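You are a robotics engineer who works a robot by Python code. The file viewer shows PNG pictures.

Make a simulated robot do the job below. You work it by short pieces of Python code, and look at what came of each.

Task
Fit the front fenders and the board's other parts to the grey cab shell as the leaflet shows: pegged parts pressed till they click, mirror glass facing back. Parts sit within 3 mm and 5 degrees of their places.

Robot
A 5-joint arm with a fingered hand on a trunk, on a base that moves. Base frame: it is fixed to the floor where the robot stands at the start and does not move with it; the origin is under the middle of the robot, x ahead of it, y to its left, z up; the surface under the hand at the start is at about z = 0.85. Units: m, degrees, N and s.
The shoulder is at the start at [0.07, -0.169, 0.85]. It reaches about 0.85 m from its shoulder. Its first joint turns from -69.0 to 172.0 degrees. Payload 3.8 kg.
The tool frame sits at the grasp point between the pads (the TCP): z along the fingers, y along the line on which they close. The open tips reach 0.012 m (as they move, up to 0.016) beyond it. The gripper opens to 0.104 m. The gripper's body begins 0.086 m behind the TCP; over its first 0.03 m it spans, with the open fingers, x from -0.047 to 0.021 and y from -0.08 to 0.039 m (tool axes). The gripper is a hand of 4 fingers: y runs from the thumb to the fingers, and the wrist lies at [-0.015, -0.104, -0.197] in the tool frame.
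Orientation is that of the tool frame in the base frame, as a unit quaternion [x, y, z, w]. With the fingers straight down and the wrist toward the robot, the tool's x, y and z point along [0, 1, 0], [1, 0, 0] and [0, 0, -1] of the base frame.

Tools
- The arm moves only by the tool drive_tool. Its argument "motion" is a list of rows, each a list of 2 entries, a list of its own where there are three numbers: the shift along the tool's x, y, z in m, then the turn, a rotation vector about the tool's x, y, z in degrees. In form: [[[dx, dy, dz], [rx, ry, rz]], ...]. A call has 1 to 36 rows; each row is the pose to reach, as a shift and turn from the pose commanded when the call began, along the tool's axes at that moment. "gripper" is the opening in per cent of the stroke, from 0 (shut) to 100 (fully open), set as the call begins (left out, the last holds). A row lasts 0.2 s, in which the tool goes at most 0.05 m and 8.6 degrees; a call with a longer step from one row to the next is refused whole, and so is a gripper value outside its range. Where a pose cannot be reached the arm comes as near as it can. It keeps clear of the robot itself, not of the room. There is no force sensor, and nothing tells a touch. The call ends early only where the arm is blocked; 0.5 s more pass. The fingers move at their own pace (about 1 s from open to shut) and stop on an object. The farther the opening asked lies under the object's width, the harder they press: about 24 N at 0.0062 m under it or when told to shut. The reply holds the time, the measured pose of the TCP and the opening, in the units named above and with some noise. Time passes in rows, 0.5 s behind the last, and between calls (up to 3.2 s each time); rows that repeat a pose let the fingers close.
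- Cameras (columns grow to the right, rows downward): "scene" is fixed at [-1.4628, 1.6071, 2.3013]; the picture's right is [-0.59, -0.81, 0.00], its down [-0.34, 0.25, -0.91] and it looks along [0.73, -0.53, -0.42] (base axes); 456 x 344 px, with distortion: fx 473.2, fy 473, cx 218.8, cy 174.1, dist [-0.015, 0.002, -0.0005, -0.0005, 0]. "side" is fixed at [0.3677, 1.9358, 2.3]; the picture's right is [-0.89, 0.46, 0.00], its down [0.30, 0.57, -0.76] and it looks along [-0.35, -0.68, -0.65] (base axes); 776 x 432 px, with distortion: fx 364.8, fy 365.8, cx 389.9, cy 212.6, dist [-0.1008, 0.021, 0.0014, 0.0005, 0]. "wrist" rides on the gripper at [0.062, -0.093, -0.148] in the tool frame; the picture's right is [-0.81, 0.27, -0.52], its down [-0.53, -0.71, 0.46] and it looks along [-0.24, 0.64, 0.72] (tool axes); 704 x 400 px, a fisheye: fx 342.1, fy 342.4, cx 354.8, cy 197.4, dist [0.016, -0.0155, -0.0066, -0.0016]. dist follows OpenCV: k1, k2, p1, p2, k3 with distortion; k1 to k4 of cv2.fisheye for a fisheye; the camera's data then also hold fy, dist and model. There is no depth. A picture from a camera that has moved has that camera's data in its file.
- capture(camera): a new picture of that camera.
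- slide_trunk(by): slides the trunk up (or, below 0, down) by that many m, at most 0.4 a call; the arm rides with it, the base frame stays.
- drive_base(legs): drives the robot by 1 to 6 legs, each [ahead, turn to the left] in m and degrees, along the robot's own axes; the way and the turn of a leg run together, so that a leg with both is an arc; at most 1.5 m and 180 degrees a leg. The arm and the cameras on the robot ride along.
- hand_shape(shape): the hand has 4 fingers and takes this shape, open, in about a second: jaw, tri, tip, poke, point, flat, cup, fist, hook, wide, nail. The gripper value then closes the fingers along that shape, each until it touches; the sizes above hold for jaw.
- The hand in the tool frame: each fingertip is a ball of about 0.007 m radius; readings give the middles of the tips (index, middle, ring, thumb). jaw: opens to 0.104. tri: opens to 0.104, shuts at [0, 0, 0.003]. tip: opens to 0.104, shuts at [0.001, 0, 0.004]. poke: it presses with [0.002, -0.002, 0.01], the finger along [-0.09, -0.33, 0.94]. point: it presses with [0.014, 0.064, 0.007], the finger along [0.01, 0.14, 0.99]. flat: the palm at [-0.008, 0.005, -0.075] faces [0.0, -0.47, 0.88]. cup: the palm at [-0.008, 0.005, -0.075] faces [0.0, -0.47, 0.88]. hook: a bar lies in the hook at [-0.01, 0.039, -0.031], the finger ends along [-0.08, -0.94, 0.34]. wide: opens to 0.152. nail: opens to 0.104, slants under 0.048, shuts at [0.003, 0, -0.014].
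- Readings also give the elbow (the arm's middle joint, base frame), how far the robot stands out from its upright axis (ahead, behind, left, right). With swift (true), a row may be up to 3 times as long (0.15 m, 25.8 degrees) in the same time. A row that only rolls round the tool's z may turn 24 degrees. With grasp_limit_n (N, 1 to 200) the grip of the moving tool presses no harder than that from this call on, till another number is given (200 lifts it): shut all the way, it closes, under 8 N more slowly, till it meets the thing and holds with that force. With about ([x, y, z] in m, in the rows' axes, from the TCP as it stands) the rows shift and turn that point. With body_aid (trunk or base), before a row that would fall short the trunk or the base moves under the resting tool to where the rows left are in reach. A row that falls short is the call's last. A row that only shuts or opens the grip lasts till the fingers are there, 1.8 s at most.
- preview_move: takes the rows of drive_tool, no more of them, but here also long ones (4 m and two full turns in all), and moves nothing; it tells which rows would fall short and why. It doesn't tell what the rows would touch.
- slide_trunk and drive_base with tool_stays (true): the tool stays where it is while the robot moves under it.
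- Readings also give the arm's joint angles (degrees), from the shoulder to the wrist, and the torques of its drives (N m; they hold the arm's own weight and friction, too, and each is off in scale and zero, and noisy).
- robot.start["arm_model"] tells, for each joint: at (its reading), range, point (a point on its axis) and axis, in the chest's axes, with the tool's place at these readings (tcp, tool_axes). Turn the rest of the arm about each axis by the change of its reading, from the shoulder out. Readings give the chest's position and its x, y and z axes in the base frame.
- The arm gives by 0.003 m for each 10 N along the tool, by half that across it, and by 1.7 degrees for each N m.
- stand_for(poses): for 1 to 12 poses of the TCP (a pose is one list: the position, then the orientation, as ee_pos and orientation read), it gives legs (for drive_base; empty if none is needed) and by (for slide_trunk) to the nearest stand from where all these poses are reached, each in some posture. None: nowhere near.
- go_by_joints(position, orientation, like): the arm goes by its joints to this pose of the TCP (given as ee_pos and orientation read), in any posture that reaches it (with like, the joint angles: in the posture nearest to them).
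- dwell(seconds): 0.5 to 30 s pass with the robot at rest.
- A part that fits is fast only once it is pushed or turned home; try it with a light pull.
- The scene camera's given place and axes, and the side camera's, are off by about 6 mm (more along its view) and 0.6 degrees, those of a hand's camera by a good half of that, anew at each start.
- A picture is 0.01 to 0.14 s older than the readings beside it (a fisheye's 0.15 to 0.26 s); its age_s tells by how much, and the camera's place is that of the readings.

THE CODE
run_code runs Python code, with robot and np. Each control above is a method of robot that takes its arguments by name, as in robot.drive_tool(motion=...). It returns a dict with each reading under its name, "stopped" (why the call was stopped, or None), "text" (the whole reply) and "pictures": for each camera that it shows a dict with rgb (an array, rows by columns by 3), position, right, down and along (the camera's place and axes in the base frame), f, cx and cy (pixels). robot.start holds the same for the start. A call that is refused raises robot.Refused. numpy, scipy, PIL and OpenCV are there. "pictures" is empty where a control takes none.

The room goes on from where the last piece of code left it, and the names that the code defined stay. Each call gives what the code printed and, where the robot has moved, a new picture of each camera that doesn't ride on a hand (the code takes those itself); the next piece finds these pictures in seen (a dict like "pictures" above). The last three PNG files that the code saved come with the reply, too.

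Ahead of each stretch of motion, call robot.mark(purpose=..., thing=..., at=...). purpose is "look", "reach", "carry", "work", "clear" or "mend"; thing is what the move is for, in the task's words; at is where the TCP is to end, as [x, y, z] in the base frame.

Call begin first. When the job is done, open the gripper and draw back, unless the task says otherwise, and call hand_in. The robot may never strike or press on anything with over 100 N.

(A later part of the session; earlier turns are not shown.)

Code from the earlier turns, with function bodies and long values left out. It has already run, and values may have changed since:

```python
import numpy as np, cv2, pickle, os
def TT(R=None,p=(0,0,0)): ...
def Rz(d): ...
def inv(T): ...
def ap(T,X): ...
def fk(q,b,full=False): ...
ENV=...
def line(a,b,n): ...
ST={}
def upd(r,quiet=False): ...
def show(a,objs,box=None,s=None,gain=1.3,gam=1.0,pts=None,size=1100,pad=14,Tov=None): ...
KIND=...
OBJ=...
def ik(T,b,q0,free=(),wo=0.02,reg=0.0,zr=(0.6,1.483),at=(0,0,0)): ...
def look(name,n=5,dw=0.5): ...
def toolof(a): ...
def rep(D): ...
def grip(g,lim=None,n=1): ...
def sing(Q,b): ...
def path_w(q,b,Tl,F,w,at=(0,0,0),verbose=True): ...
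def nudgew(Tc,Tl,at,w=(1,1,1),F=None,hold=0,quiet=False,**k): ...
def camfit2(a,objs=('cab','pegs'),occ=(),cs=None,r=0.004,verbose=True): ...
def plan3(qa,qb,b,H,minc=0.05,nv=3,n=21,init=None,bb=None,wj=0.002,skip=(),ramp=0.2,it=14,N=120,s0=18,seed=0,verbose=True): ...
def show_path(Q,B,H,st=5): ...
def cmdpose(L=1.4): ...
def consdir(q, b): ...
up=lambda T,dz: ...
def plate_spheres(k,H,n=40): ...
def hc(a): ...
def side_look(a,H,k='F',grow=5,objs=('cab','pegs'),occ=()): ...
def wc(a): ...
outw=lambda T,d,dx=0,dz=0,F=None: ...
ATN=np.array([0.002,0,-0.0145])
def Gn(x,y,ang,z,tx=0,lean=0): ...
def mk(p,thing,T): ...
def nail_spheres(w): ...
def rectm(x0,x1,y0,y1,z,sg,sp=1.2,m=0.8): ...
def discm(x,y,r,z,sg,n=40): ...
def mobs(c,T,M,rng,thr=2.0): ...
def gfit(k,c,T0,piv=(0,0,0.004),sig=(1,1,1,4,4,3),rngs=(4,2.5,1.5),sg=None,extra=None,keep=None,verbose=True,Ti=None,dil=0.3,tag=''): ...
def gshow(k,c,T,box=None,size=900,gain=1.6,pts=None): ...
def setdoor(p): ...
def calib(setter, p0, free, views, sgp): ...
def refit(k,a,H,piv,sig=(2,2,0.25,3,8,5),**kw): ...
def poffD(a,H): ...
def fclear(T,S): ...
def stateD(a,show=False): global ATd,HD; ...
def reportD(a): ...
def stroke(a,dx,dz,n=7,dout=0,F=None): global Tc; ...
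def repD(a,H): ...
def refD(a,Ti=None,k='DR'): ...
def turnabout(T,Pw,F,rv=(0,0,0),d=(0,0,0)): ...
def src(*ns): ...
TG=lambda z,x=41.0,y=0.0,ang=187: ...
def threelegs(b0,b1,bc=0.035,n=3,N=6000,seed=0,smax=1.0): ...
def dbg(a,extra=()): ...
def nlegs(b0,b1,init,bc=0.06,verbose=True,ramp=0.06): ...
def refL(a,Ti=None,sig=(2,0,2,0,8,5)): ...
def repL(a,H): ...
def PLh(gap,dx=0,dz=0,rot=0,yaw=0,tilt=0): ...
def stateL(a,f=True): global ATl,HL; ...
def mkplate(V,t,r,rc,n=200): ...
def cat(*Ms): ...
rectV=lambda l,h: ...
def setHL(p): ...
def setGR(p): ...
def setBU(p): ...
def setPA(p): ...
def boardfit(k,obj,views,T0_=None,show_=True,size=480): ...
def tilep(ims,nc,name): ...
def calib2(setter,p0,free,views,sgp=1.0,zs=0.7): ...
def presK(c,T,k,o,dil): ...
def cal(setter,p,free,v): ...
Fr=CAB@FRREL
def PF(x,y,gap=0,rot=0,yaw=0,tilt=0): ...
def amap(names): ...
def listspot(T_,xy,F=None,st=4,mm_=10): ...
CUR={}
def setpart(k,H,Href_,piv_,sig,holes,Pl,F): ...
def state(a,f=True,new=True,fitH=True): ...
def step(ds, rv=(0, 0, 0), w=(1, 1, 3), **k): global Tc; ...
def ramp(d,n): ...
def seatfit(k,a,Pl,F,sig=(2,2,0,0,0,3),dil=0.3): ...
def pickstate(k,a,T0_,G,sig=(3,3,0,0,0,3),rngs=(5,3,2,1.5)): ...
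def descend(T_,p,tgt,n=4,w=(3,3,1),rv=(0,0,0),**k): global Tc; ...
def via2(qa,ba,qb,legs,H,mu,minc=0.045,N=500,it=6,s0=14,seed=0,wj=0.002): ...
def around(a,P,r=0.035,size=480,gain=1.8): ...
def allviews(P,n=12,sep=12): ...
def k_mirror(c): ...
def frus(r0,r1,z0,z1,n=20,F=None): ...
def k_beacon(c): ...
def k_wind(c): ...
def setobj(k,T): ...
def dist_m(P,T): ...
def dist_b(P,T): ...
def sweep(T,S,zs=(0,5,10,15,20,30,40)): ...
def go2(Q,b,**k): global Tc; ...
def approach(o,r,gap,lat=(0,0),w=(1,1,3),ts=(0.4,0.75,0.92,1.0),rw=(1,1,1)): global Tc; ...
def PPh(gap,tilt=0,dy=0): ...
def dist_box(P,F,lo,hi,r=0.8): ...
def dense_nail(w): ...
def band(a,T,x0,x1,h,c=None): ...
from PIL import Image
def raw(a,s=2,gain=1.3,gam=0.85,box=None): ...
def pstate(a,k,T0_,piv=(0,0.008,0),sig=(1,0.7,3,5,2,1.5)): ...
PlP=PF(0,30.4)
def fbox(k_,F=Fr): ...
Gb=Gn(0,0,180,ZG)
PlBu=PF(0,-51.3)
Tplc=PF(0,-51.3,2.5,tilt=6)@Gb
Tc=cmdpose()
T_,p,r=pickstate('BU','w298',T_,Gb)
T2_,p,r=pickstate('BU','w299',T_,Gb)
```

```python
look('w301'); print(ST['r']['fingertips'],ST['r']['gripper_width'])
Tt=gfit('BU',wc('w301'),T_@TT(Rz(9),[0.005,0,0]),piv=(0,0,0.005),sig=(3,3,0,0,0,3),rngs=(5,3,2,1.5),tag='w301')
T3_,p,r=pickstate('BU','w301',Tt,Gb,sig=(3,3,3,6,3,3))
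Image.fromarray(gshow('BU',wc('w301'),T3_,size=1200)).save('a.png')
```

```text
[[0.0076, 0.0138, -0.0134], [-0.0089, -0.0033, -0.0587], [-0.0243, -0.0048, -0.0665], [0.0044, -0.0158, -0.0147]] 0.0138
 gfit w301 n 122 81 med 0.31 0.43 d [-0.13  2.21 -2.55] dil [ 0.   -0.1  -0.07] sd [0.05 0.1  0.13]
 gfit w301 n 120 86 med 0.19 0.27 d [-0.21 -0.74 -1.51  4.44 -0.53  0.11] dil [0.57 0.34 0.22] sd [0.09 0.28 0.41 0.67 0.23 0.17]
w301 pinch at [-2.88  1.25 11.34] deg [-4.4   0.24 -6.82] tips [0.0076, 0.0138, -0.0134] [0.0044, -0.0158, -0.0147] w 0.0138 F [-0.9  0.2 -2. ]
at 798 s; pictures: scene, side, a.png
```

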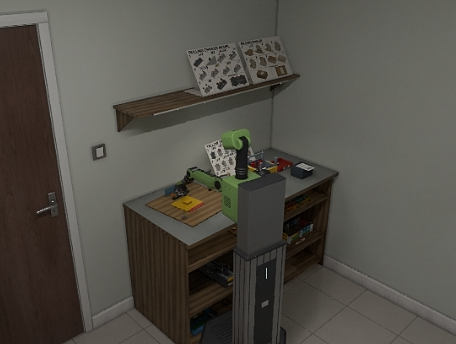

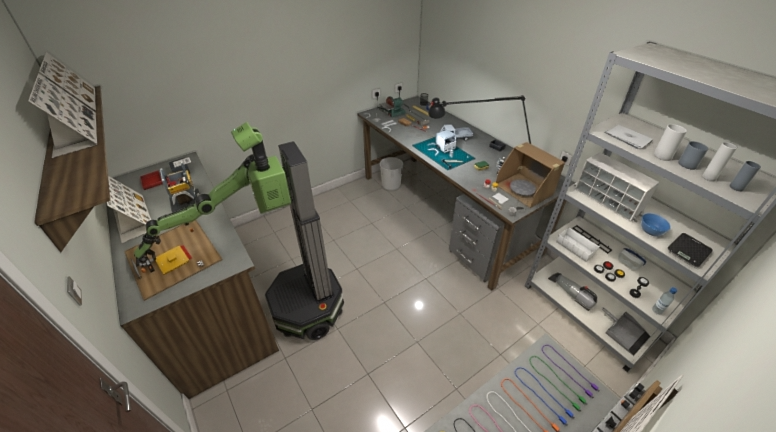

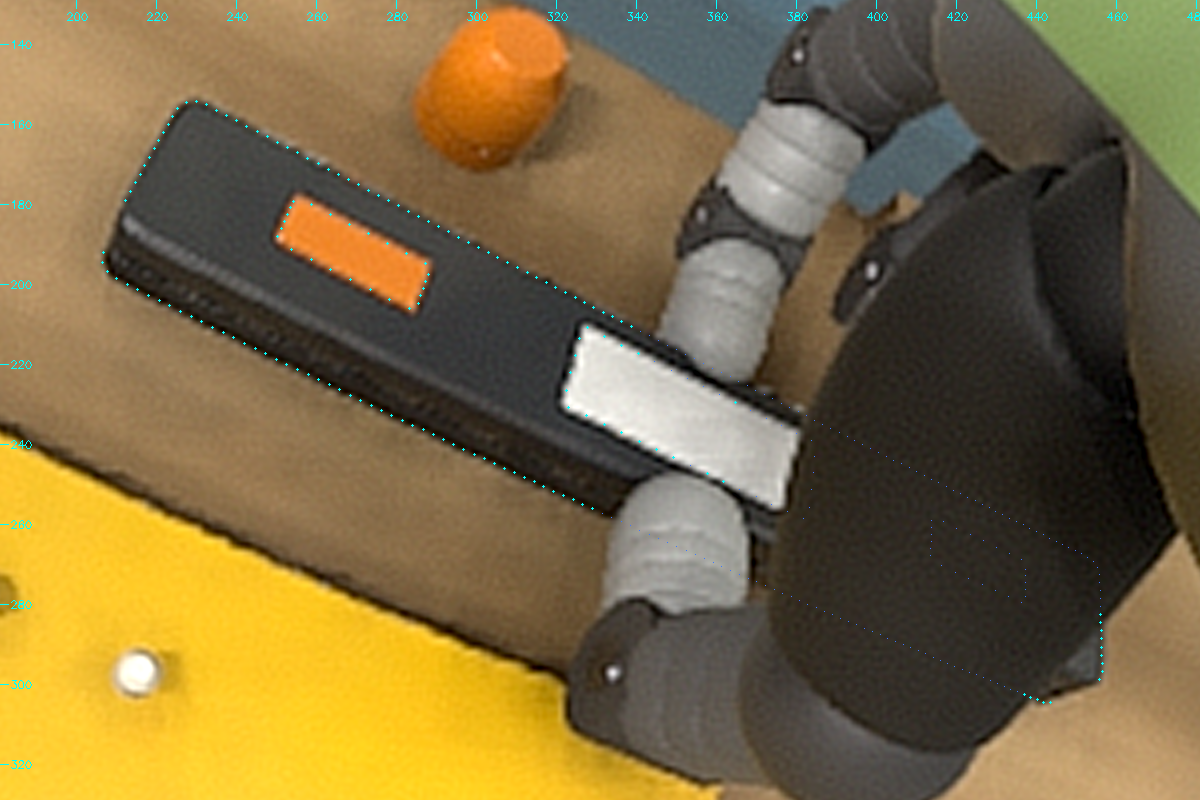

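```python
Hb0=inv(toolof('w301'))@T3_
mk('carry','bumper',Tplc)
Tc=nudgew(Tc,[up(Tc,3),up(Tc,7),up(Tc,12)],ATN,w=(3,3,1),F=T_,gripper=0,grasp_limit_n=15)
look('w302'); print(ST['r']['fingertips'],ST['r']['gripper_width'])
Hb1=gfit('BU',hc('w302'),Hb0,piv=(0,0,0.007),sig=(2,1,1.5,5,4,4),rngs=(5,3,2,1.5),tag='w302')
print(rep(inv(Gb)),rep(Hb0),rep(Hb1)); print('pinch in part',ap(inv(Hb1),ATN)*1000, rep(inv(Hb1)@inv(Gb))[1])
Image.fromarray(gshow('BU',hc('w302'),Hb1,size=1200)).save('a.png')
```

```text
end q [ 61.9  -6.   31.5 -56.9  -4.6] mm 0.00 deg [-0.   -0.01  0.08]
nudge t 798.9 None w 0.0137 tq [20.09 -0.98  8.37  0.93  0.06] []
[[0.0043, 0.0147, -0.0133], [-0.0089, -0.0033, -0.0587], [-0.0243, -0.0048, -0.0665], [0.0056, -0.0167, -0.0138]] 0.0137
 gfit w302 n 32 33 med 0.33 0.61 d [-0.79  0.29  0.88  1.12 -0.32 -0.54] dil [-0.55 -0.    0.24] sd [0.2  0.48 0.65 1.53 0.37 0.46]
(array([ 2. ,  0. , -3.7]), array([180.,  -0.,   0.])) (array([ 5.  ,  0.03, -3.12]), array([-175.3 ,   10.46,    0.37])) (array([ 4.21, -0.23, -4.02]), array([-174.21,    9.56,    0.72]))
pinch in part [-2.0782  1.0133 10.4614] [-5.53  0.47 -6.27]
at 799 s; pictures: scene, side, a.png
```

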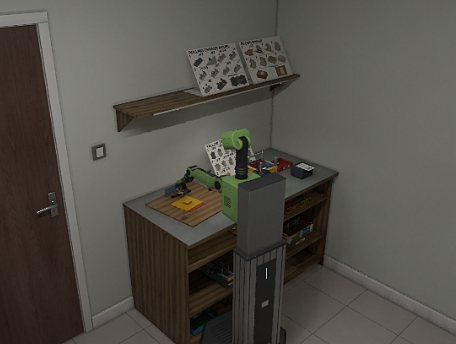

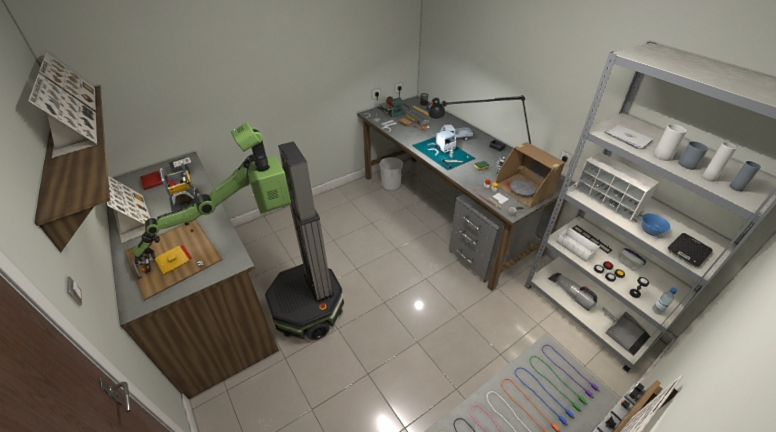

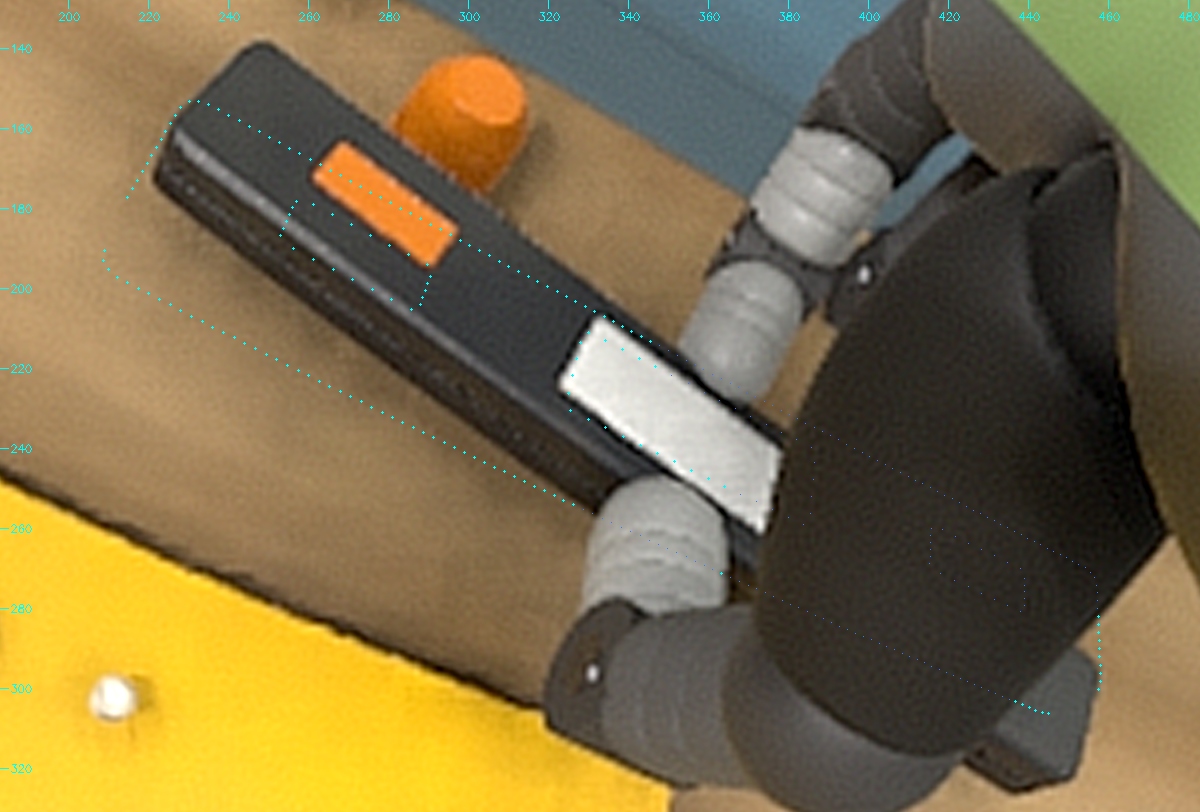

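```python
def bufit(a,Href,angs=(-6,-3,0,3,6),sig=(2,1,1.5,5,4,4),k='BU',piv=(0,0,0.007),verbose=True):
    import io,contextlib
    best=None
    for ang in angs:
        f=io.StringIO()
        with contextlib.redirect_stdout(f):
            try: H_=gfit(k,hc(a),Href@TT(Rz(ang),[0,0,0]),piv=piv,sig=sig,rngs=(5,3,2,1.5),tag=a)
            except Exception as e: continue
        s=f.getvalue(); t=s.split(' n ')[1].split(); n=int(t[0])+int(t[1])
        if best is None or n>best[0]: best=(n,H_,s)
    if verbose: print(best[2].strip()); print('   pinch in part',(ap(inv(best[1]),ATN)*1000).round(2), rep(inv(best[1])@inv(Gb))[1], ST['r']['fingertips'][0],ST['r']['fingertips'][-1],ST['r']['gripper_width'])
    return best[1]
Hr=inv(Gn(-2.5,0,180,11.0))
Hb1=bufit('w302',Hr)
Image.fromarray(gshow('BU',hc('w302'),Hb1,size=1200)).save('a.png')
print('part z above board', (inv(T_)@toolof('w302')@Hb1)[:3,3]*1000)
```

```text
gfit w302 n 139 88 med 0.17 0.25 d [-0.38 -0.62 -0.9   3.12  0.21  0.37] dil [0.64 0.33 0.17] sd [0.07 0.23 0.3  0.64 0.2  0.17]
   pinch in part [-2.12  0.63 11.86] [-3.12 -0.05  5.63] [0.0043, 0.0147, -0.0133] [0.0056, -0.0167, -0.0138] 0.0137
part z above board [ 4.3967 -0.1911 10.7351]
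at 799 s; pictures: a.png
```

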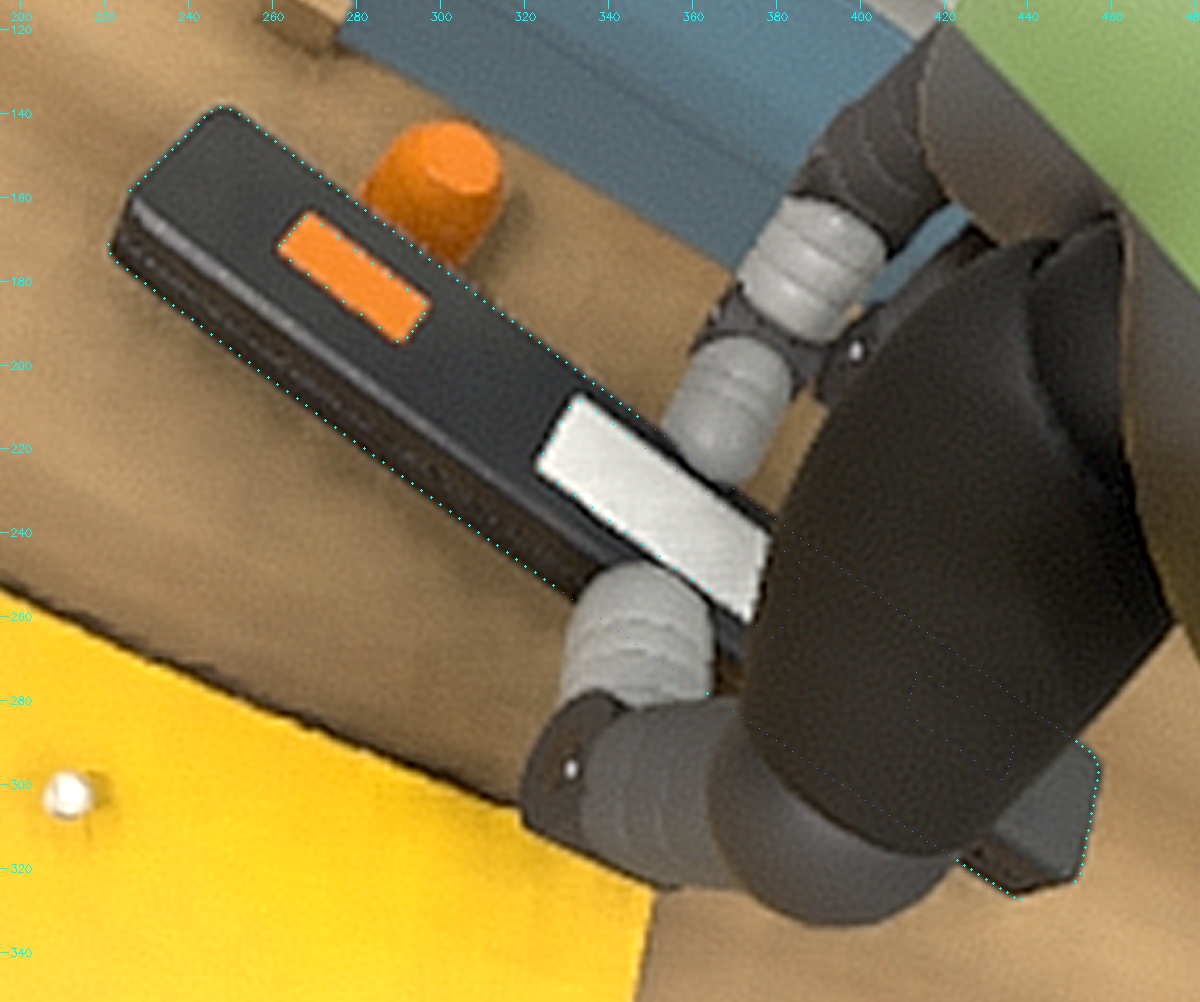

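```python
look('w303'); Hb2=bufit('w303',Hr)
look('w304'); Hb3=bufit('w304',Hr)
```

```text
gfit w303 n 139 88 med 0.19 0.23 d [-0.37 -0.56 -0.83  3.09  0.21  0.37] dil [0.62 0.33 0.16] sd [0.08 0.23 0.31 0.65 0.2  0.17]
   pinch in part [-2.13  0.57 11.8 ] [-3.1  -0.05  5.63] [0.0043, 0.0147, -0.0133] [0.0056, -0.0167, -0.0138] 0.0137
gfit w304 n 139 88 med 0.16 0.22 d [-0.41 -0.6  -0.88  3.21  0.23  0.37] dil [0.64 0.36 0.19] sd [0.07 0.23 0.3  0.64 0.2  0.17]
   pinch in part [-2.09  0.62 11.85] [-3.22 -0.06  5.62] [0.0043, 0.0147, -0.0133] [0.0056, -0.0167, -0.0138] 0.0137
at 800 s; pictures: scene, side
```

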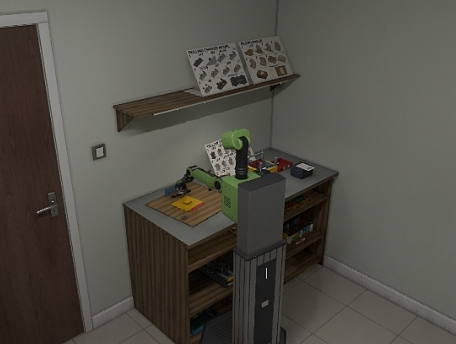

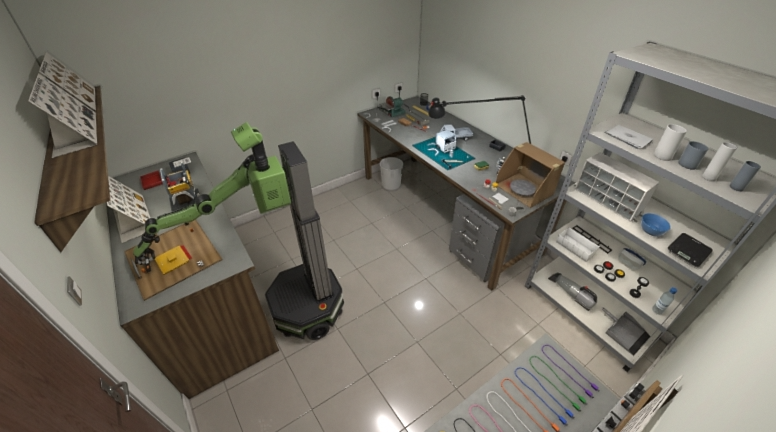

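```python
Hb=Hb3.copy()
def nail_now(r=None):
    ft=np.array((ST['r'] if r is None else r)['fingertips']); i,t=ft[0],ft[-1]
    return np.array([[*P,0.0068] for P in line(i,i+[0,0.015,-0.0087],16)]+[[*P,r_] for P,r_ in zip(line(t,t+[0,-0.02,-0.0115],16),np.interp(np.arange(16),[0,4,8,12,15],(0.0075,0.0083,0.0085,0.009,0.01)))])
SN=nail_now()
b1=ST['b'].copy()
for tilt in (0,2,4,6):
  for gap in (0,1,2):
    Tt=PF(0,-51.3,gap,tilt=tilt)@inv(Hb); P=np.c_[ap(Tt,SN[:,:3]),SN[:,3]]
    print(tilt,gap,'grille',dist_box(P,Fr,(-34,-32,0),(34,-4,8)).round(1),end=' | ')
  q_,b_,e1,e2=ik(Tt,np.r_[b1[:3],1.29],np.array([-32,70,80,12,-112.]),free=[3]); print(q_.round(1),b_.round(3),round(e1,2),round(e2,2),'cons',(Fr[:3,:3].T@consdir(q_,b_)[0]).round(2),'sing',sing(q_[None],b_).round(3), 'tool z',(Fr[:3,:3].T@Tt[:3,2]).round(2))
```

```text
0 0 grille -4.6 | 0 1 grille -3.7 | 0 2 grille -2.7 | [ -39.8   80.7   87.6    1.4 -105.7] [0.187 0.277 1.077 1.284] 0.0 0.0 cons [-0.33  0.8  -0.5 ] sing [0.042] tool z [ 0.   -0.06 -1.  ]
2 0 grille -3.9 | 2 1 grille -2.9 | 2 2 grille -2.0 | [ -37.8   77.9   86.8    2.2 -108.5] [0.187 0.277 1.077 1.285] 0.0 0.0 cons [-0.53  0.7  -0.47] sing [0.042] tool z [ 0.   -0.02 -1.  ]
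4 0 grille -3.1 | 4 1 grille -2.2 | 4 2 grille -1.3 | [ -35.8   75.    85.8    3.3 -111.3] [0.187 0.277 1.077 1.287] 0.0 0.0 cons [-0.59  0.67 -0.46] sing [0.043] tool z [ 0.    0.01 -1.  ]
6 0 grille -2.4 | 6 1 grille -1.5 | 6 2 grille -0.6 | [ -33.8   72.1   84.5    4.6 -114.1] [0.187 0.277 1.077 1.29 ] 0.0 0.0 cons [-0.59  0.68 -0.44] sing [0.044] tool z [ 0.    0.05 -1.  ]
at 800 s; pictures: none, as the robot has not moved
```

```python
ENV.pop('p_bumper',None)
Hs=np.r_[nail_spheres(0.0137),plate_spheres('BU',Hb)]
b2=ST['b'].copy(); b2[3]=1.291
Tfin=PF(0,-51.3,2.5,tilt=6.5)@inv(Hb); qf,_,e1,e2=ik(Tfin,b2,np.array([-33.8,72.1,84.5,4.6,-114.1])); print(qf,e1,e2)
atB=ap(Hb,[0,0,0])
Qpre=path_w(qf,b2,[outw(Tfin,d,0,dz,Fr) for d,dz in ((8,0),(20,0),(32,2),(50,10))],Fr,(1,1,1),at=atB); print(Qpre.round(1))
for q_ in Qpre: print((ap(inv(Fr),ap(fk(q_,b2)@Hb,np.array([[-0.05,0,0],[0.05,0,0]])))*1000).round(1).tolist(), rep(inv(Fr)@fk(q_,b2)@Hb)[1])
qa=ik(Tc,ST['bb'],ST['q'],at=ATN)[0]
res=plan3(qa,Qpre[-1],b2,Hs,minc=0.04)
Qa=np.r_[res,Qpre[-2:-1]]
show_path(Qa,np.tile(b2,(len(Qa),1)),Hs,st=4)
show_path(Qpre,np.tile(b2,(len(Qpre),1)),Hs,st=1)
```

```text
[ -33.3189   71.3657   84.1179    5.0781 -114.8225] 0.006514972563013931 0.08073196928731452
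end q [ -37.2   73.4   67.4   42.2 -116.9] mm 0.03 deg [ 3.05 18.2  -7.74]
[[ -33.3   71.4   84.1    5.1 -114.8]
 [ -36.1   74.3   81.9   11.6 -112.6]
 [ -36.9   74.2   77.1   21.9 -113.8]
 [ -37.1   73.8   73.    30.4 -115.2]
 [ -37.2   73.4   67.4   42.2 -116.9]]
[[-50.0, -51.3, 2.5], [50.0, -51.3, 2.4]] [ 6.45  0.05 -0.03]
[[-49.9, -49.7, 13.8], [49.9, -53.0, 7.2]] [ 4.97  3.7  -2.06]
[[-49.3, -47.9, 30.1], [49.3, -54.8, 14.8]] [ 5.95  8.58 -4.45]
[[-48.5, -44.6, 45.6], [48.5, -54.0, 23.4]] [ 7.3  12.45 -6.29]
[[-47.0, -35.1, 68.2], [47.1, -47.5, 36.7]] [ 9.48 17.75 -8.77]
plan cost 1.66 len 0.85 (direct 0.60) minclear 0.012 mid 0.043 margin 17 self 0.032
[[  62.      -6.      32.     -57.      -5.       0.954    0.215    0.949    0.056]
 [  54.      -3.      46.     -47.      -9.       0.991    0.176    0.981    0.07 ]
 [  44.       2.      62.     -37.     -19.       0.991    0.1      1.001    0.08 ]
 [  32.       9.      77.     -26.     -30.       0.954    0.027    1.021    0.085]
 [  19.      16.      90.     -15.     -42.       0.896   -0.014    1.045    0.082]
 [   7.      22.     100.      -3.     -52.       0.83    -0.02     1.065    0.071]
 [  -5.      29.     107.       9.     -61.       0.766   -0.009    1.068    0.085]
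 [ -15.      37.     108.      20.     -71.       0.712   -0.005    1.047    0.067]
 [ -24.      45.     102.      31.     -81.       0.668   -0.03     1.       0.043]
 [ -31.      57.      89.      38.     -95.       0.632   -0.113    0.943    0.029]
 [ -37.      73.      67.      42.    -117.       0.608   -0.279    0.935    0.024]]
len 0.87 {'bench': 0.0173, 'board': 0.0521, 'wind': 0.0555, 'c_floor': 0.0147, 'c_front': 0.0122, 'c_post': 0.052, 'c_plate': 0.0178, 'c_sideL': 0.0585, 'c_sideR': 0.0494, 'dash': 0.0583, 'p_m1': 0.0433, 'a_F1a': 0.0194, 'a_F2a': 0.0164, 'a_hl1': 0.0314, 'a_hl2': 0.0188, 'a_grille': 0.0214, 'a_panel': 0.0473} self 0.032 margin 17
[[ -33.      71.      84.       5.    -115.       0.66    -0.275    0.924   -0.002]
 [ -36.      74.      82.      12.    -113.       0.651   -0.276    0.924    0.001]
 [ -37.      74.      77.      22.    -114.       0.639   -0.276    0.924    0.007]
 [ -37.      74.      73.      30.    -115.       0.627   -0.277    0.926    0.013]
 [ -37.      73.      67.      42.    -117.       0.608   -0.279    0.935    0.024]]
len 0.05 {'bench': 0.0206, 'c_floor': 0.0012, 'c_front': -0.0018, 'c_post': 0.0411, 'c_plate': 0.0164, 'c_sideL': 0.0406, 'c_sideR': 0.0406, 'dash': 0.0373, 'a_F1': 0.0474, 'a_F1a': 0.0032, 'a_F2': 0.0478, 'a_F2a': 0.0037, 'a_doorR': 0.0513, 'a_doorL': 0.0516, 'a_hl1': 0.0106, 'a_hl2': 0.0114, 'a_grille': 0.001, 'a_panel': 0.0215} self 0.180 margin 29
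at 800 s; pictures: none, as the robot has not moved
```

```python
mk('carry','bumper',Tfin)
r_=upd(robot.slide_trunk(by=round(1.291-ST['b'][3],4)))
Tc=cmdpose(); ST['bb']=ST['b'].copy(); b2=ST['bb']
go2(Qa,b2)
setpart('BU',Hb,Hb,(0,0,0.007),(2,0.5,1.0,2,4,6),[(-49.9,0,0),(49.9,0,0)],PlBu,Fr)
side_look('w305',Hb,k='BU',grow=12)
Hb=bufit('w305',Hr); CUR['H']=Hb
o,r=state('w305',f=False,new=False,fitH=False)
Image.fromarray(raw('w305')).save('a.png')
```

```text
t 802.0 stop None tcp [0.9569, 0.2169, 0.9471] q [ 62.6  -6.   29.8 -55.8  -4.5] b [0.189  0.2761 1.0772 1.2917] w 0.0138 tq [20.75 -0.36  8.53  0.81  0.11]
rows 30 t 808.5 None q [ -36.9   73.8   72.9   30.5 -115.4] w 0.0138 tq [ 3.38 12.95  2.48  0.57  0.03] err [-1.12 -0.13 -0.08] []
cam w305 coarse 0.78 [ 0.1  0.1  0.2  2.5 -1.3 -1.2] [220, 143]
gfit w305 n 106 85 med 0.22 0.30 d [-1.35 -0.23 -0.86  5.29  0.38  0.36] dil [0.77 0.36 0.1 ] sd [0.09 0.29 0.41 0.81 0.23 0.19]
   pinch in part [-1.18  0.82 11.79] [-5.28 -0.52 -3.36] [0.0043, 0.0147, -0.0133] [0.0019, -0.0159, -0.0153] 0.0138
w305 holes [[2.02, 0.55, 43.0], [-0.48, 7.3, 21.9]] deg [10.52 12.55  2.77] cmd-cam [-0.9 -0.7  0.7] w 0.0138 F
at 809 s; pictures: scene, side, a.png
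```

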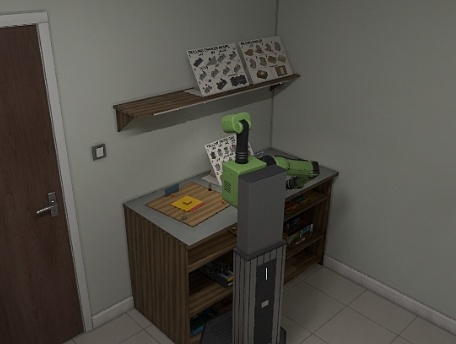

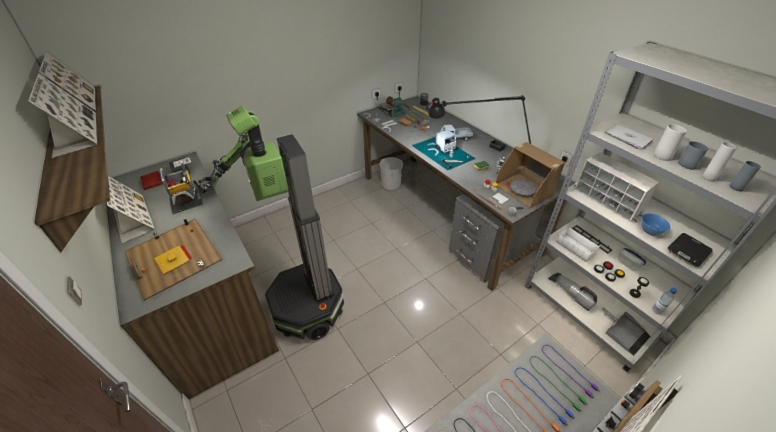

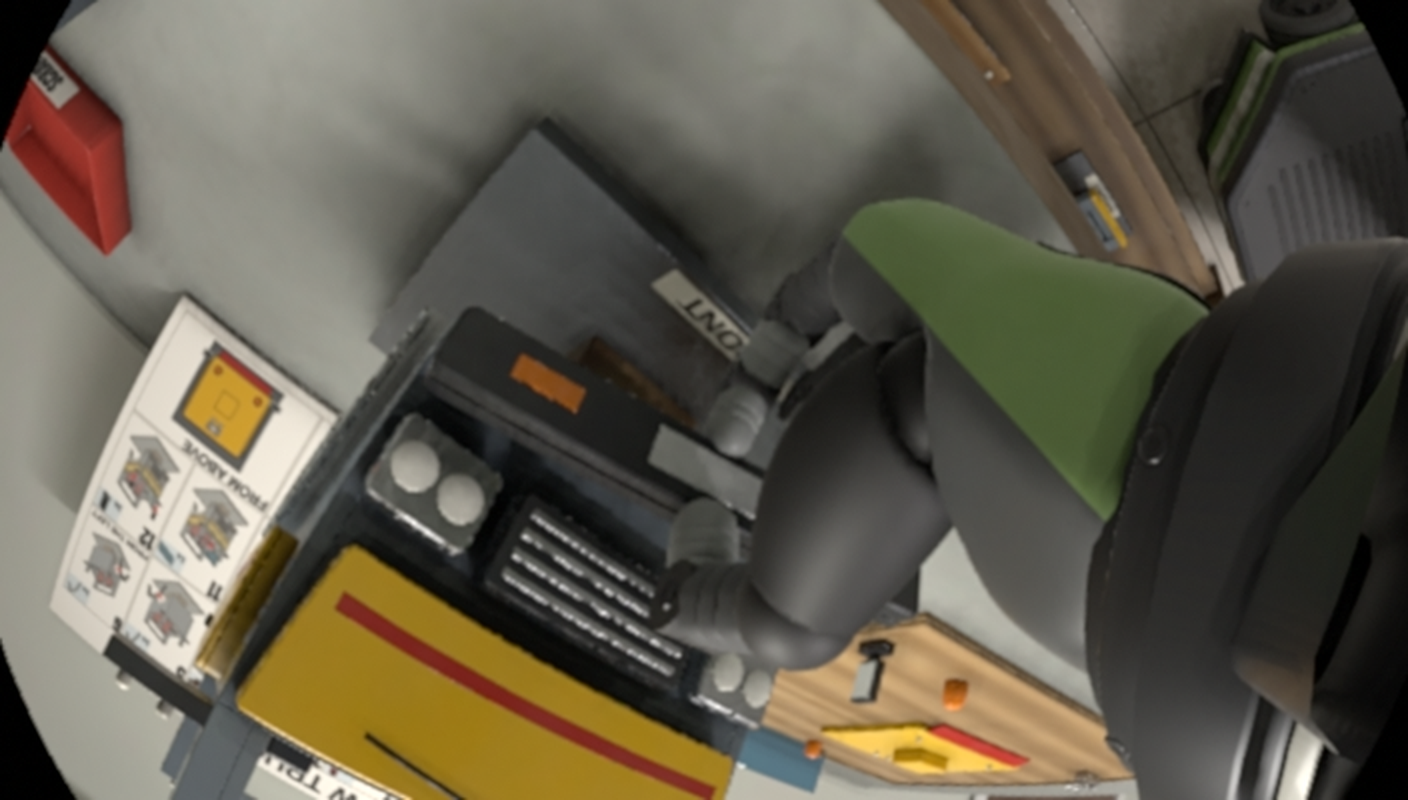

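```python
REF={'hl1':('HL',OBJ['hl1']['T']),'hl2':('HL',OBJ['hl2']['T']),'grille':('GR',OBJ['grille']['T']),'panel':('PA',PlP)}
def refs(a,names=('hl1','grille','panel')):
    for n_ in names:
        try: print(n_,end=' '); seatfit(REF[n_][0],a,REF[n_][1],Fr,sig=(3,3,0,0,0,2))
        except Exception as e: print(e)
refs('w305',('hl1','hl2','grille','panel'))
SN=nail_now(); b1=ST['b'].copy()
for tilt in (5,7,9,11):
  for gap in (1,2,3):
    Tt=PF(0,-51.3,gap,tilt=tilt)@inv(Hb); P=np.c_[ap(Tt,SN[:,:3]),SN[:,3]]
    print(tilt,gap,'grille',dist_box(P,Fr,(-34,-32,0),(34,-4,8)).round(1),end=' | ')
  q_,b_,e1,e2=ik(Tt,np.r_[b1[:3],1.29],np.array([-32,70,80,12,-112.]),free=[3]); print(q_.round(1),b_.round(3),round(e1,2),round(e2,2),'cons',(Fr[:3,:3].T@consdir(q_,b_)[0]).round(2),'sing',sing(q_[None],b_).round(3), 'tool z',(Fr[:3,:3].T@Tt[:3,2]).round(2))
Image.fromarray(gshow('BU',hc('w305'),Hb,size=1300,gain=2.5)).save('a.png')
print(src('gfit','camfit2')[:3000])
```

```text
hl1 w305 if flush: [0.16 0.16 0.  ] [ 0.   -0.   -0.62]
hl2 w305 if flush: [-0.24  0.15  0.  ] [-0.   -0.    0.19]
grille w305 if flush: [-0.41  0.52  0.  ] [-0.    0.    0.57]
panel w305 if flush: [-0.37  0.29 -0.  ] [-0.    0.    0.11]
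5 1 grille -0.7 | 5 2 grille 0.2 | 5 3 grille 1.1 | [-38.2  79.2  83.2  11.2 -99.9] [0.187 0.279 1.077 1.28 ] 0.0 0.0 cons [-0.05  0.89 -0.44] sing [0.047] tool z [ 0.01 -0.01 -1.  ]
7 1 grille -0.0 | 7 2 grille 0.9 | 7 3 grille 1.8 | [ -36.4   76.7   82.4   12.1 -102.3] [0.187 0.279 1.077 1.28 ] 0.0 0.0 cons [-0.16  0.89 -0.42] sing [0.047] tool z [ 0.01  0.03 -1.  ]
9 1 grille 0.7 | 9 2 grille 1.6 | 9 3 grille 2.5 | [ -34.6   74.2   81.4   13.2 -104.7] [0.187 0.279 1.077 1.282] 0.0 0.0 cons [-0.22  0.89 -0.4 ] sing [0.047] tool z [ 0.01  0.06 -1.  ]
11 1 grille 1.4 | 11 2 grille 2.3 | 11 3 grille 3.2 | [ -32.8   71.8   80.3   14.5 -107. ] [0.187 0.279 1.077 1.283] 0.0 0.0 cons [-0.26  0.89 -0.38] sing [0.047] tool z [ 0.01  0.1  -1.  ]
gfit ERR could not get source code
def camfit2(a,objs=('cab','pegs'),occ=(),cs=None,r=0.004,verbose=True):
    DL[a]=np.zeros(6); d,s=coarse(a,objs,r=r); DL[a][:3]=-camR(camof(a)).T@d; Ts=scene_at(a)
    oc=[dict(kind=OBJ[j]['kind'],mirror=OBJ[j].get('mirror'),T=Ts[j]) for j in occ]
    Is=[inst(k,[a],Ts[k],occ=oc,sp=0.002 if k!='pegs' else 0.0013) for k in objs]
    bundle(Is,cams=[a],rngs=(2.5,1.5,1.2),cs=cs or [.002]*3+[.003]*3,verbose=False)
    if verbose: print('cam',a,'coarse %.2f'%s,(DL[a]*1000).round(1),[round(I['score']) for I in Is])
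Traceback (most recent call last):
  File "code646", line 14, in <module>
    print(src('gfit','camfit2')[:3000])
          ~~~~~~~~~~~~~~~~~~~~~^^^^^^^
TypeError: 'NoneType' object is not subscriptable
at 809 s; pictures: a.png
```

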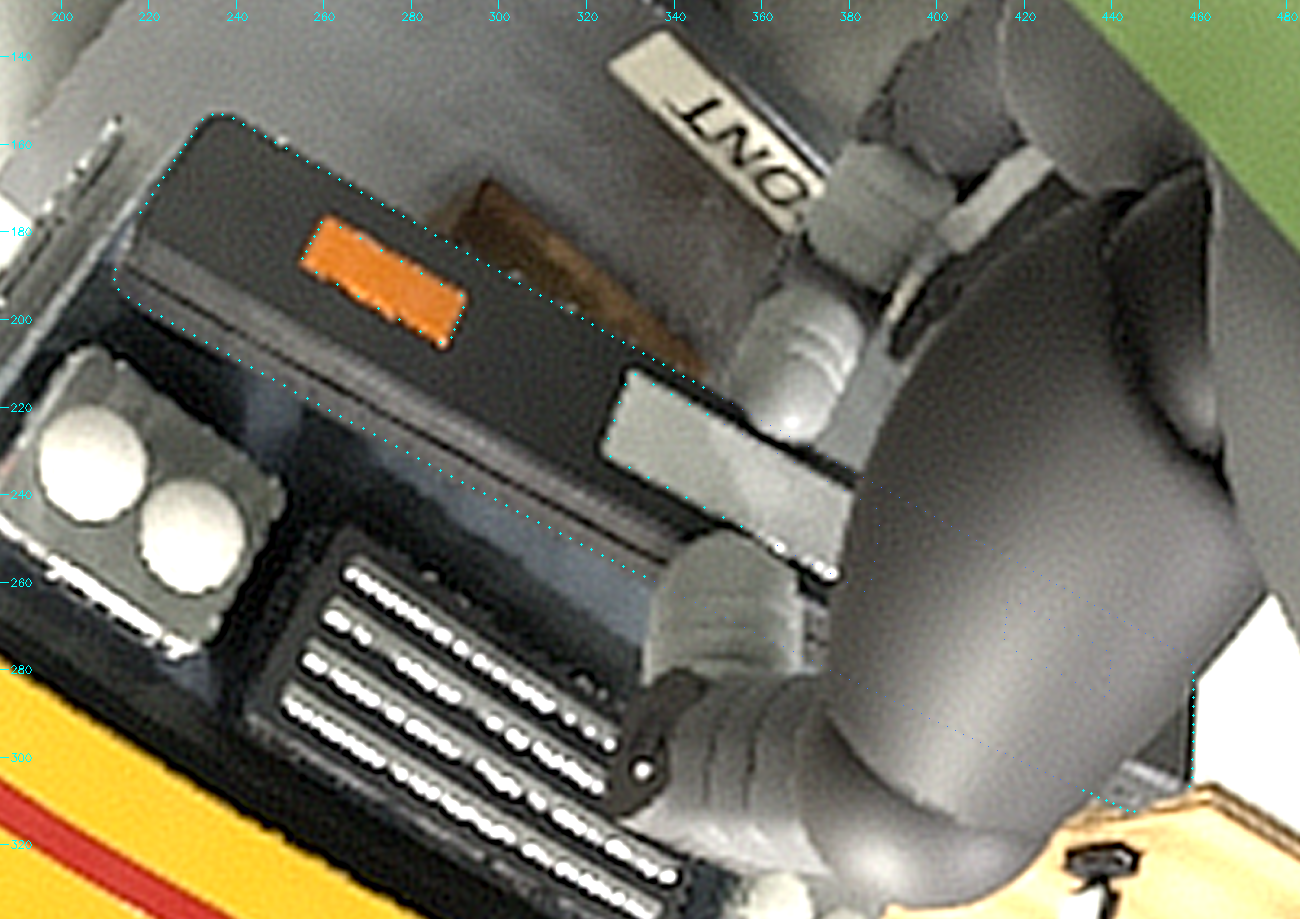

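```python
r_=upd(robot.slide_trunk(by=-0.0115,tool_stays=True))
Tc=cmdpose(); ST['bb']=ST['b'].copy()
def bstate(a,f=True,grow=12,angs=(-6,-3,0,3,6),ref=('hl1','grille')):
    global Hb
    side_look(a,CUR['H'],k='BU',grow=grow)
    Hb=bufit(a,Hr2,angs=angs,sig=(2,0.3,0.5,1.5,4,4)); CUR['H']=Hb
    refs(a,ref)
    return state(a,f=f,new=False,fitH=False)
Hr2=Hb@TT(None,[0,0,0.007])@TT(Rz(-3.36),[0,0,0])@TT(None,[0,0,-0.007]); print(rep(inv(Hr2)@inv(Gb)))
o,r=bstate('w306',f=False)
```

```text
t 809.5 stop None tcp [0.628, -0.2772, 0.9271] q [ -36.9   73.7   72.8   30.6 -115.4] b [0.1867 0.2786 1.0772 1.2915] w 0.0138 tq [ 2.8  13.12  2.32  0.54 -0.05]
    out of reach, approached as far as the arm can : row 1
(array([-1.09, -0.24,  1.04]), array([-5.26, -0.68,  0.  ]))
cam w306 coarse 0.77 [ 0.2  0.1  0.   2.5 -1.6 -1.7] [217, 129]
gfit w306 n 107 89 med 0.28 0.36 d [ 0.01 -0.   -0.04  0.19  0.    0.32] dil [0.76 0.37 0.15] sd [0.08 0.2  0.25 0.74 0.19 0.2 ]
   pinch in part [-1.19  0.84 11.83] [-5.47 -0.53 -3.32] [0.0043, 0.0147, -0.0133] [0.0045, -0.017, -0.0153] 0.0139
hl1 w306 if flush: [0.15 0.04 0.  ] [ 0.  -0.  -0.1]
grille w306 if flush: [-0.27  0.46  0.  ] [-0.  -0.   0.5]
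w306 holes [[2.04, 0.58, 43.09], [-0.45, 7.3, 21.96]] deg [10.73 12.56  2.73] cmd-cam [-1.7 -0.7  1.1] w 0.0139 F
at 810 s; pictures: scene, side
```

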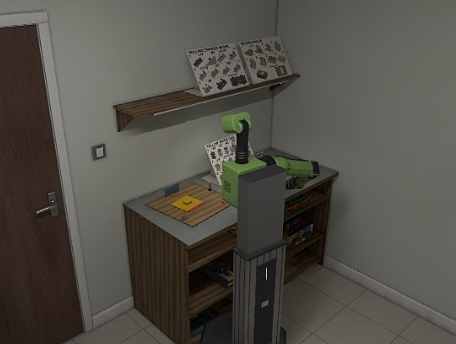

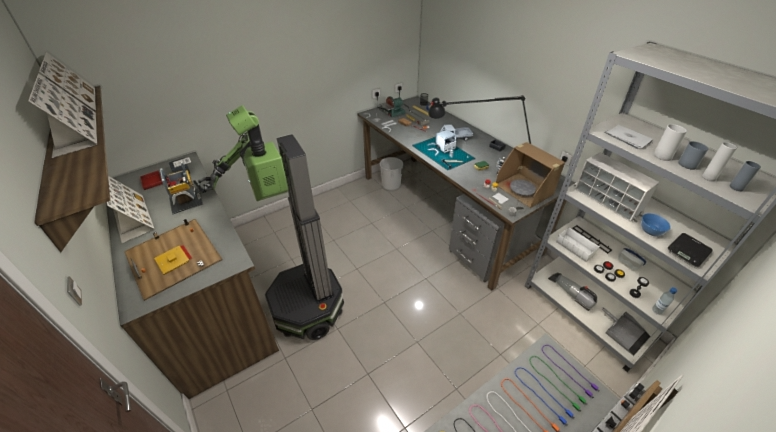

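```python
Hs=np.r_[nail_spheres(0.0137),plate_spheres('BU',Hb)]
bl=ST['b'].copy(); bl[3]-=0.0115
show_path(np.tile(ST['q'],(2,1)),np.array([ST['b'],bl]),Hs,st=1)
Tfin=PF(0,-51.3,2.0,tilt=6)@inv(Hb); atB=ap(Hb,[0,0,0])
qf=ik(Tfin,bl,np.array([-36.4,76.7,82.4,12.1,-102.3]))[0]
Qpre=path_w(qf,bl,[outw(Tfin,d,0,dz,Fr) for d,dz in ((0,0),(3,0),(7,0),(12,0),(20,0))],Fr,(1,1,1),at=atB)
for q_ in Qpre: print((ap(inv(Fr),ap(fk(q_,bl)@Hb,np.array([[-0.05,0,0],[0.05,0,0]])))*1000).round(1).tolist(), rep(inv(Fr)@fk(q_,bl)@Hb)[1])
show_path(Qpre,np.tile(bl,(len(Qpre),1)),Hs,st=1)
```

```text
[[ -37.      74.      73.      31.    -115.       0.627   -0.277    0.928    0.012]
 [ -37.      74.      73.      31.    -115.       0.627   -0.277    0.916    0.011]]
len 0.01 {'bench': 0.0112, 'c_floor': 0.0172, 'c_front': 0.0132, 'c_plate': 0.0308, 'c_sideR': 0.0393, 'dash': 0.0505, 'a_F1': 0.0592, 'a_F1a': 0.0194, 'a_F2a': 0.0496, 'a_doorR': 0.0524, 'a_hl1': 0.0355, 'a_hl2': 0.0118, 'a_grille': 0.02, 'a_panel': 0.041} self 0.182 margin 29
end q [ -38.8   78.2   75.7   27.3 -102.6] mm 0.02 deg [ 0.85  7.63 -3.75]
[[-50.0, -51.5, 1.6], [50.0, -51.0, 2.5]] [ 6.12 -0.48  0.27]
[[-50.0, -51.5, 1.5], [50.0, -51.1, 2.5]] [ 6.17 -0.55  0.3 ]
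[[-50.0, -50.8, 6.0], [50.0, -51.8, 4.0]] [ 5.86  1.13 -0.62]
[[-49.9, -50.0, 11.7], [49.9, -52.6, 6.3]] [ 5.97  3.03 -1.66]
[[-49.8, -49.2, 18.4], [49.8, -53.5, 9.5]] [ 6.28  4.95 -2.74]
[[-49.4, -48.1, 28.6], [49.5, -54.5, 15.3]] [ 6.84  7.43 -4.15]
[[ -37.      78.      83.      11.    -101.       0.66    -0.276    0.924   -0.002]
 [ -37.      78.      83.      10.    -101.       0.66    -0.276    0.924   -0.002]
 [ -38.      79.      82.      14.    -101.       0.657   -0.276    0.924   -0.001]
 [ -38.      79.      80.      18.    -101.       0.653   -0.277    0.924   -0.   ]
 [ -39.      79.      78.      22.    -102.       0.648   -0.277    0.924    0.002]
 [ -39.      78.      76.      27.    -103.       0.64    -0.277    0.924    0.007]]
len 0.02 {'bench': 0.0211, 'c_floor': 0.0002, 'c_front': -0.0021, 'c_post': 0.0404, 'c_plate': 0.0179, 'c_sideL': 0.0405, 'c_sideR': 0.0402, 'dash': 0.0351, 'a_F1': 0.0473, 'a_F1a': 0.0036, 'a_F2': 0.0469, 'a_F2a': 0.0024, 'a_doorR': 0.0509, 'a_doorL': 0.0516, 'a_hl1': 0.0102, 'a_hl2': 0.011, 'a_grille': -0.0001, 'a_panel': 0.0195} self 0.185 margin 27
at 810 s; pictures: none, as the robot has not moved
```

```python
z0=ST['b'][3]
r_=upd(robot.slide_trunk(by=-0.0105))
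Tc=cmdpose(); ST['bb']=ST['b'].copy()
o2=o+np.array([0,(ST['b'][3]-z0)*1000,0]); print(o2)
approach(o2,r-np.array([6,0,0]),10,w=(1,1,3))
o,r=bstate('w307',f=False)
Image.fromarray(gshow('BU',hc('w307'),Hb,size=1300,gain=2.5)).save('a.png')
```

```text
t 810.9 stop None tcp [0.6277, -0.2779, 0.9171] q [ -36.9   73.8   72.7   30.7 -115.3] b [0.1881 0.2781 1.0772 1.2807] w 0.014 tq [ 2.62 12.69  2.49  0.44 -0.03]
[[  2.0408 -10.2206  43.0874]
 [ -0.4533  -3.5022  21.9579]]
end q [ -38.6   78.6   79.3   19.7 -104.1] mm 0.02 deg [ 0.35  6.01 -0.33]
nudge t 812.0 None w 0.014 tq [ 4.57 12.37  2.02  0.31 -0.01] []
cam w307 coarse 0.80 [-0.7  1.2 -0.2  0.5 -0.5  0.7] [64, 111]
gfit w307 n 103 88 med 0.21 0.34 d [ 0.59 -0.21 -0.2  -1.47 -1.12  2.68] dil [0.61 0.18 0.16] sd [0.08 0.25 0.27 0.75 0.18 0.18]
   pinch in part [-1.71  0.85 12.06] [-3.76  0.39  0.36] [0.0043, 0.0147, -0.0133] [0.0045, -0.017, -0.0153] 0.014
hl1 w307 if flush: [-1.07 -0.18  0.  ] [ 0.   -0.   -0.07]
grille w307 if flush: [-0.85  0.19 -0.  ] [-0.   -0.    0.38]
w307 holes [[0.62, 2.8, 14.78], [0.03, -3.48, 5.95]] deg [ 4.25  4.94 -3.8 ] cmd-cam [-1.4 -0.3  0.4] w 0.014 F
at 813 s; pictures: scene, side, a.png
```

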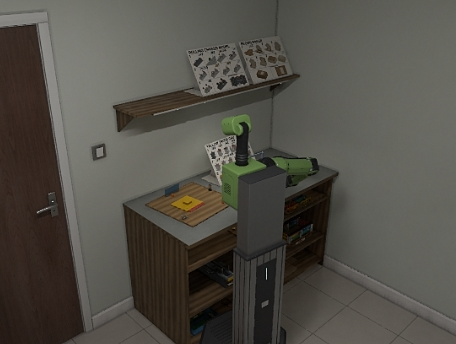

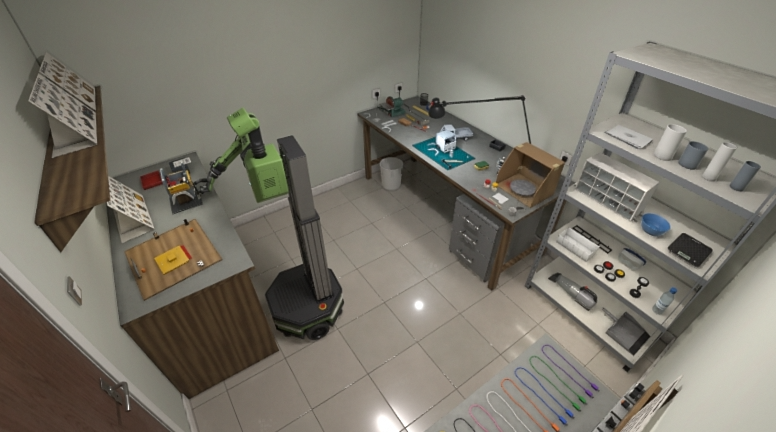

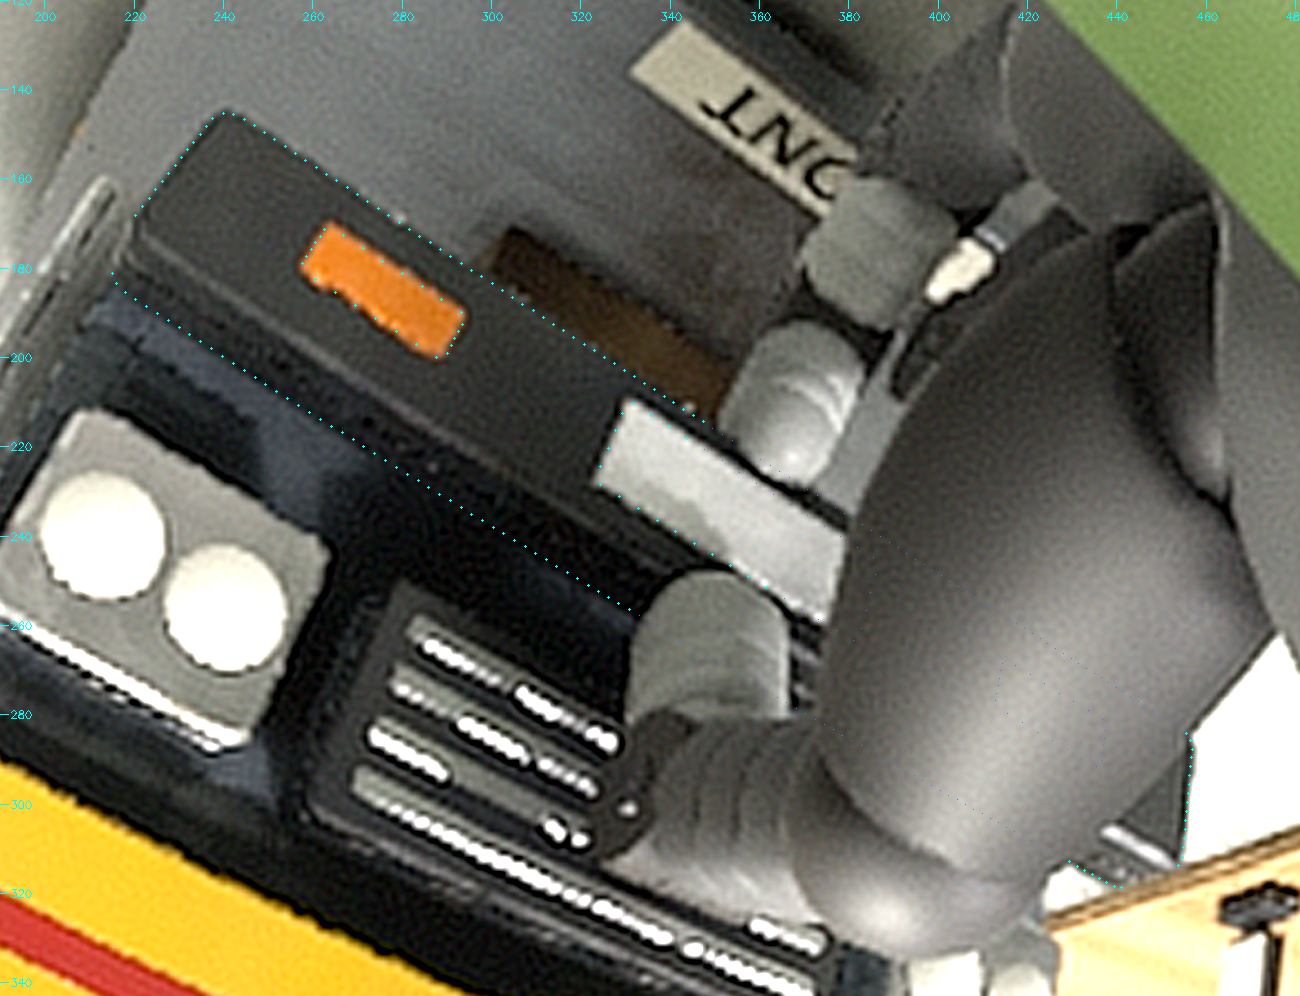

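```python
for k_ in ('panel','hl1','hl2','grille'): print(k_,OBJ[k_]['kind'],KIND[OBJ[k_]['kind']][1],(inv(Fr)@OBJ[k_]['T'])[:3,3].round(4),rep(inv(Fr)@OBJ[k_]['T'])[1])
for a in ('w306','w307'):
    camfit2(a,['cab','panel','hl1','hl2','grille'],occ=('panel','hl1','hl2','grille'))
    refs(a,('hl1','hl2','grille','panel'))
o,r=state('w307',f=False,new=False,fitH=False)
Image.fromarray(show('w307',['cab','panel','hl1','hl2','grille'],size=1300,gain=2.2)).save('a.png')
```

```text
panel panel {'wb': np.float64(65.79257419886896), 'wt': np.float64(71.93474352266747), 'h': np.float64(23.889022916929843), 't': np.float64(7.959193993019817), 'sw': np.float64(61.5281267434248), 's0': np.float64(-12.780866033348811), 's1': np.float64(-8.301745643928806)} [0.     0.0304 0.    ] [0. 0. 0.]
hl1 hl {'l': np.float64(14.68785843556148), 'h': np.float64(11.709951747664086), 't': np.float64(8.308955525739348)} [-0.0561 -0.0173  0.    ] [0. 0. 0.]
hl2 hl {'l': np.float64(14.68785843556148), 'h': np.float64(11.709951747664086), 't': np.float64(8.308955525739348)} [ 0.0561 -0.0173  0.    ] [0. 0. 0.]
grille grille {'l': 32, 'h': 13, 't': 8} [ 0.    -0.018  0.   ] [0. 0. 0.]
cam w306 coarse 0.79 [ 0.3 -0.3  0.3  0.7 -1.9 -1.5] [203, 266, 29, 27, 39]
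hl1 w306 if flush: [ 0.07 -0.11  0.  ] [-0.   -0.    0.08]
hl2 w306 if flush: [-0.23 -0.19 -0.  ] [-0.  -0.   0.3]
grille w306 if flush: [-0.33  0.25 -0.  ] [-0.   -0.    0.44]
panel w306 if flush: [-0.43  0.    0.  ] [-0.   -0.    0.07]
cam w307 coarse 0.78 [-0.1  1.   0.7 -1.3 -4.4  0.9] [57, 226, 22, 42, 35]
hl1 w307 if flush: [-0.65 -0.22  0.  ] [-0.   -0.    0.14]
hl2 w307 if flush: [-0.49 -0.39  0.  ] [-0.   -0.    0.03]
grille w307 if flush: [-0.89  0.05 -0.  ] [-0.    0.    0.39]
panel w307 if flush: [-0.49  0.02 -0.  ] [ 0.   -0.   -0.04]
w307 holes [[0.39, 2.41, 13.96], [-0.17, -3.8, 5.37]] deg [ 4.45  4.8  -3.76] cmd-cam [-1.2  0.   1.1] w 0.014 F
at 813 s; pictures: a.png
```

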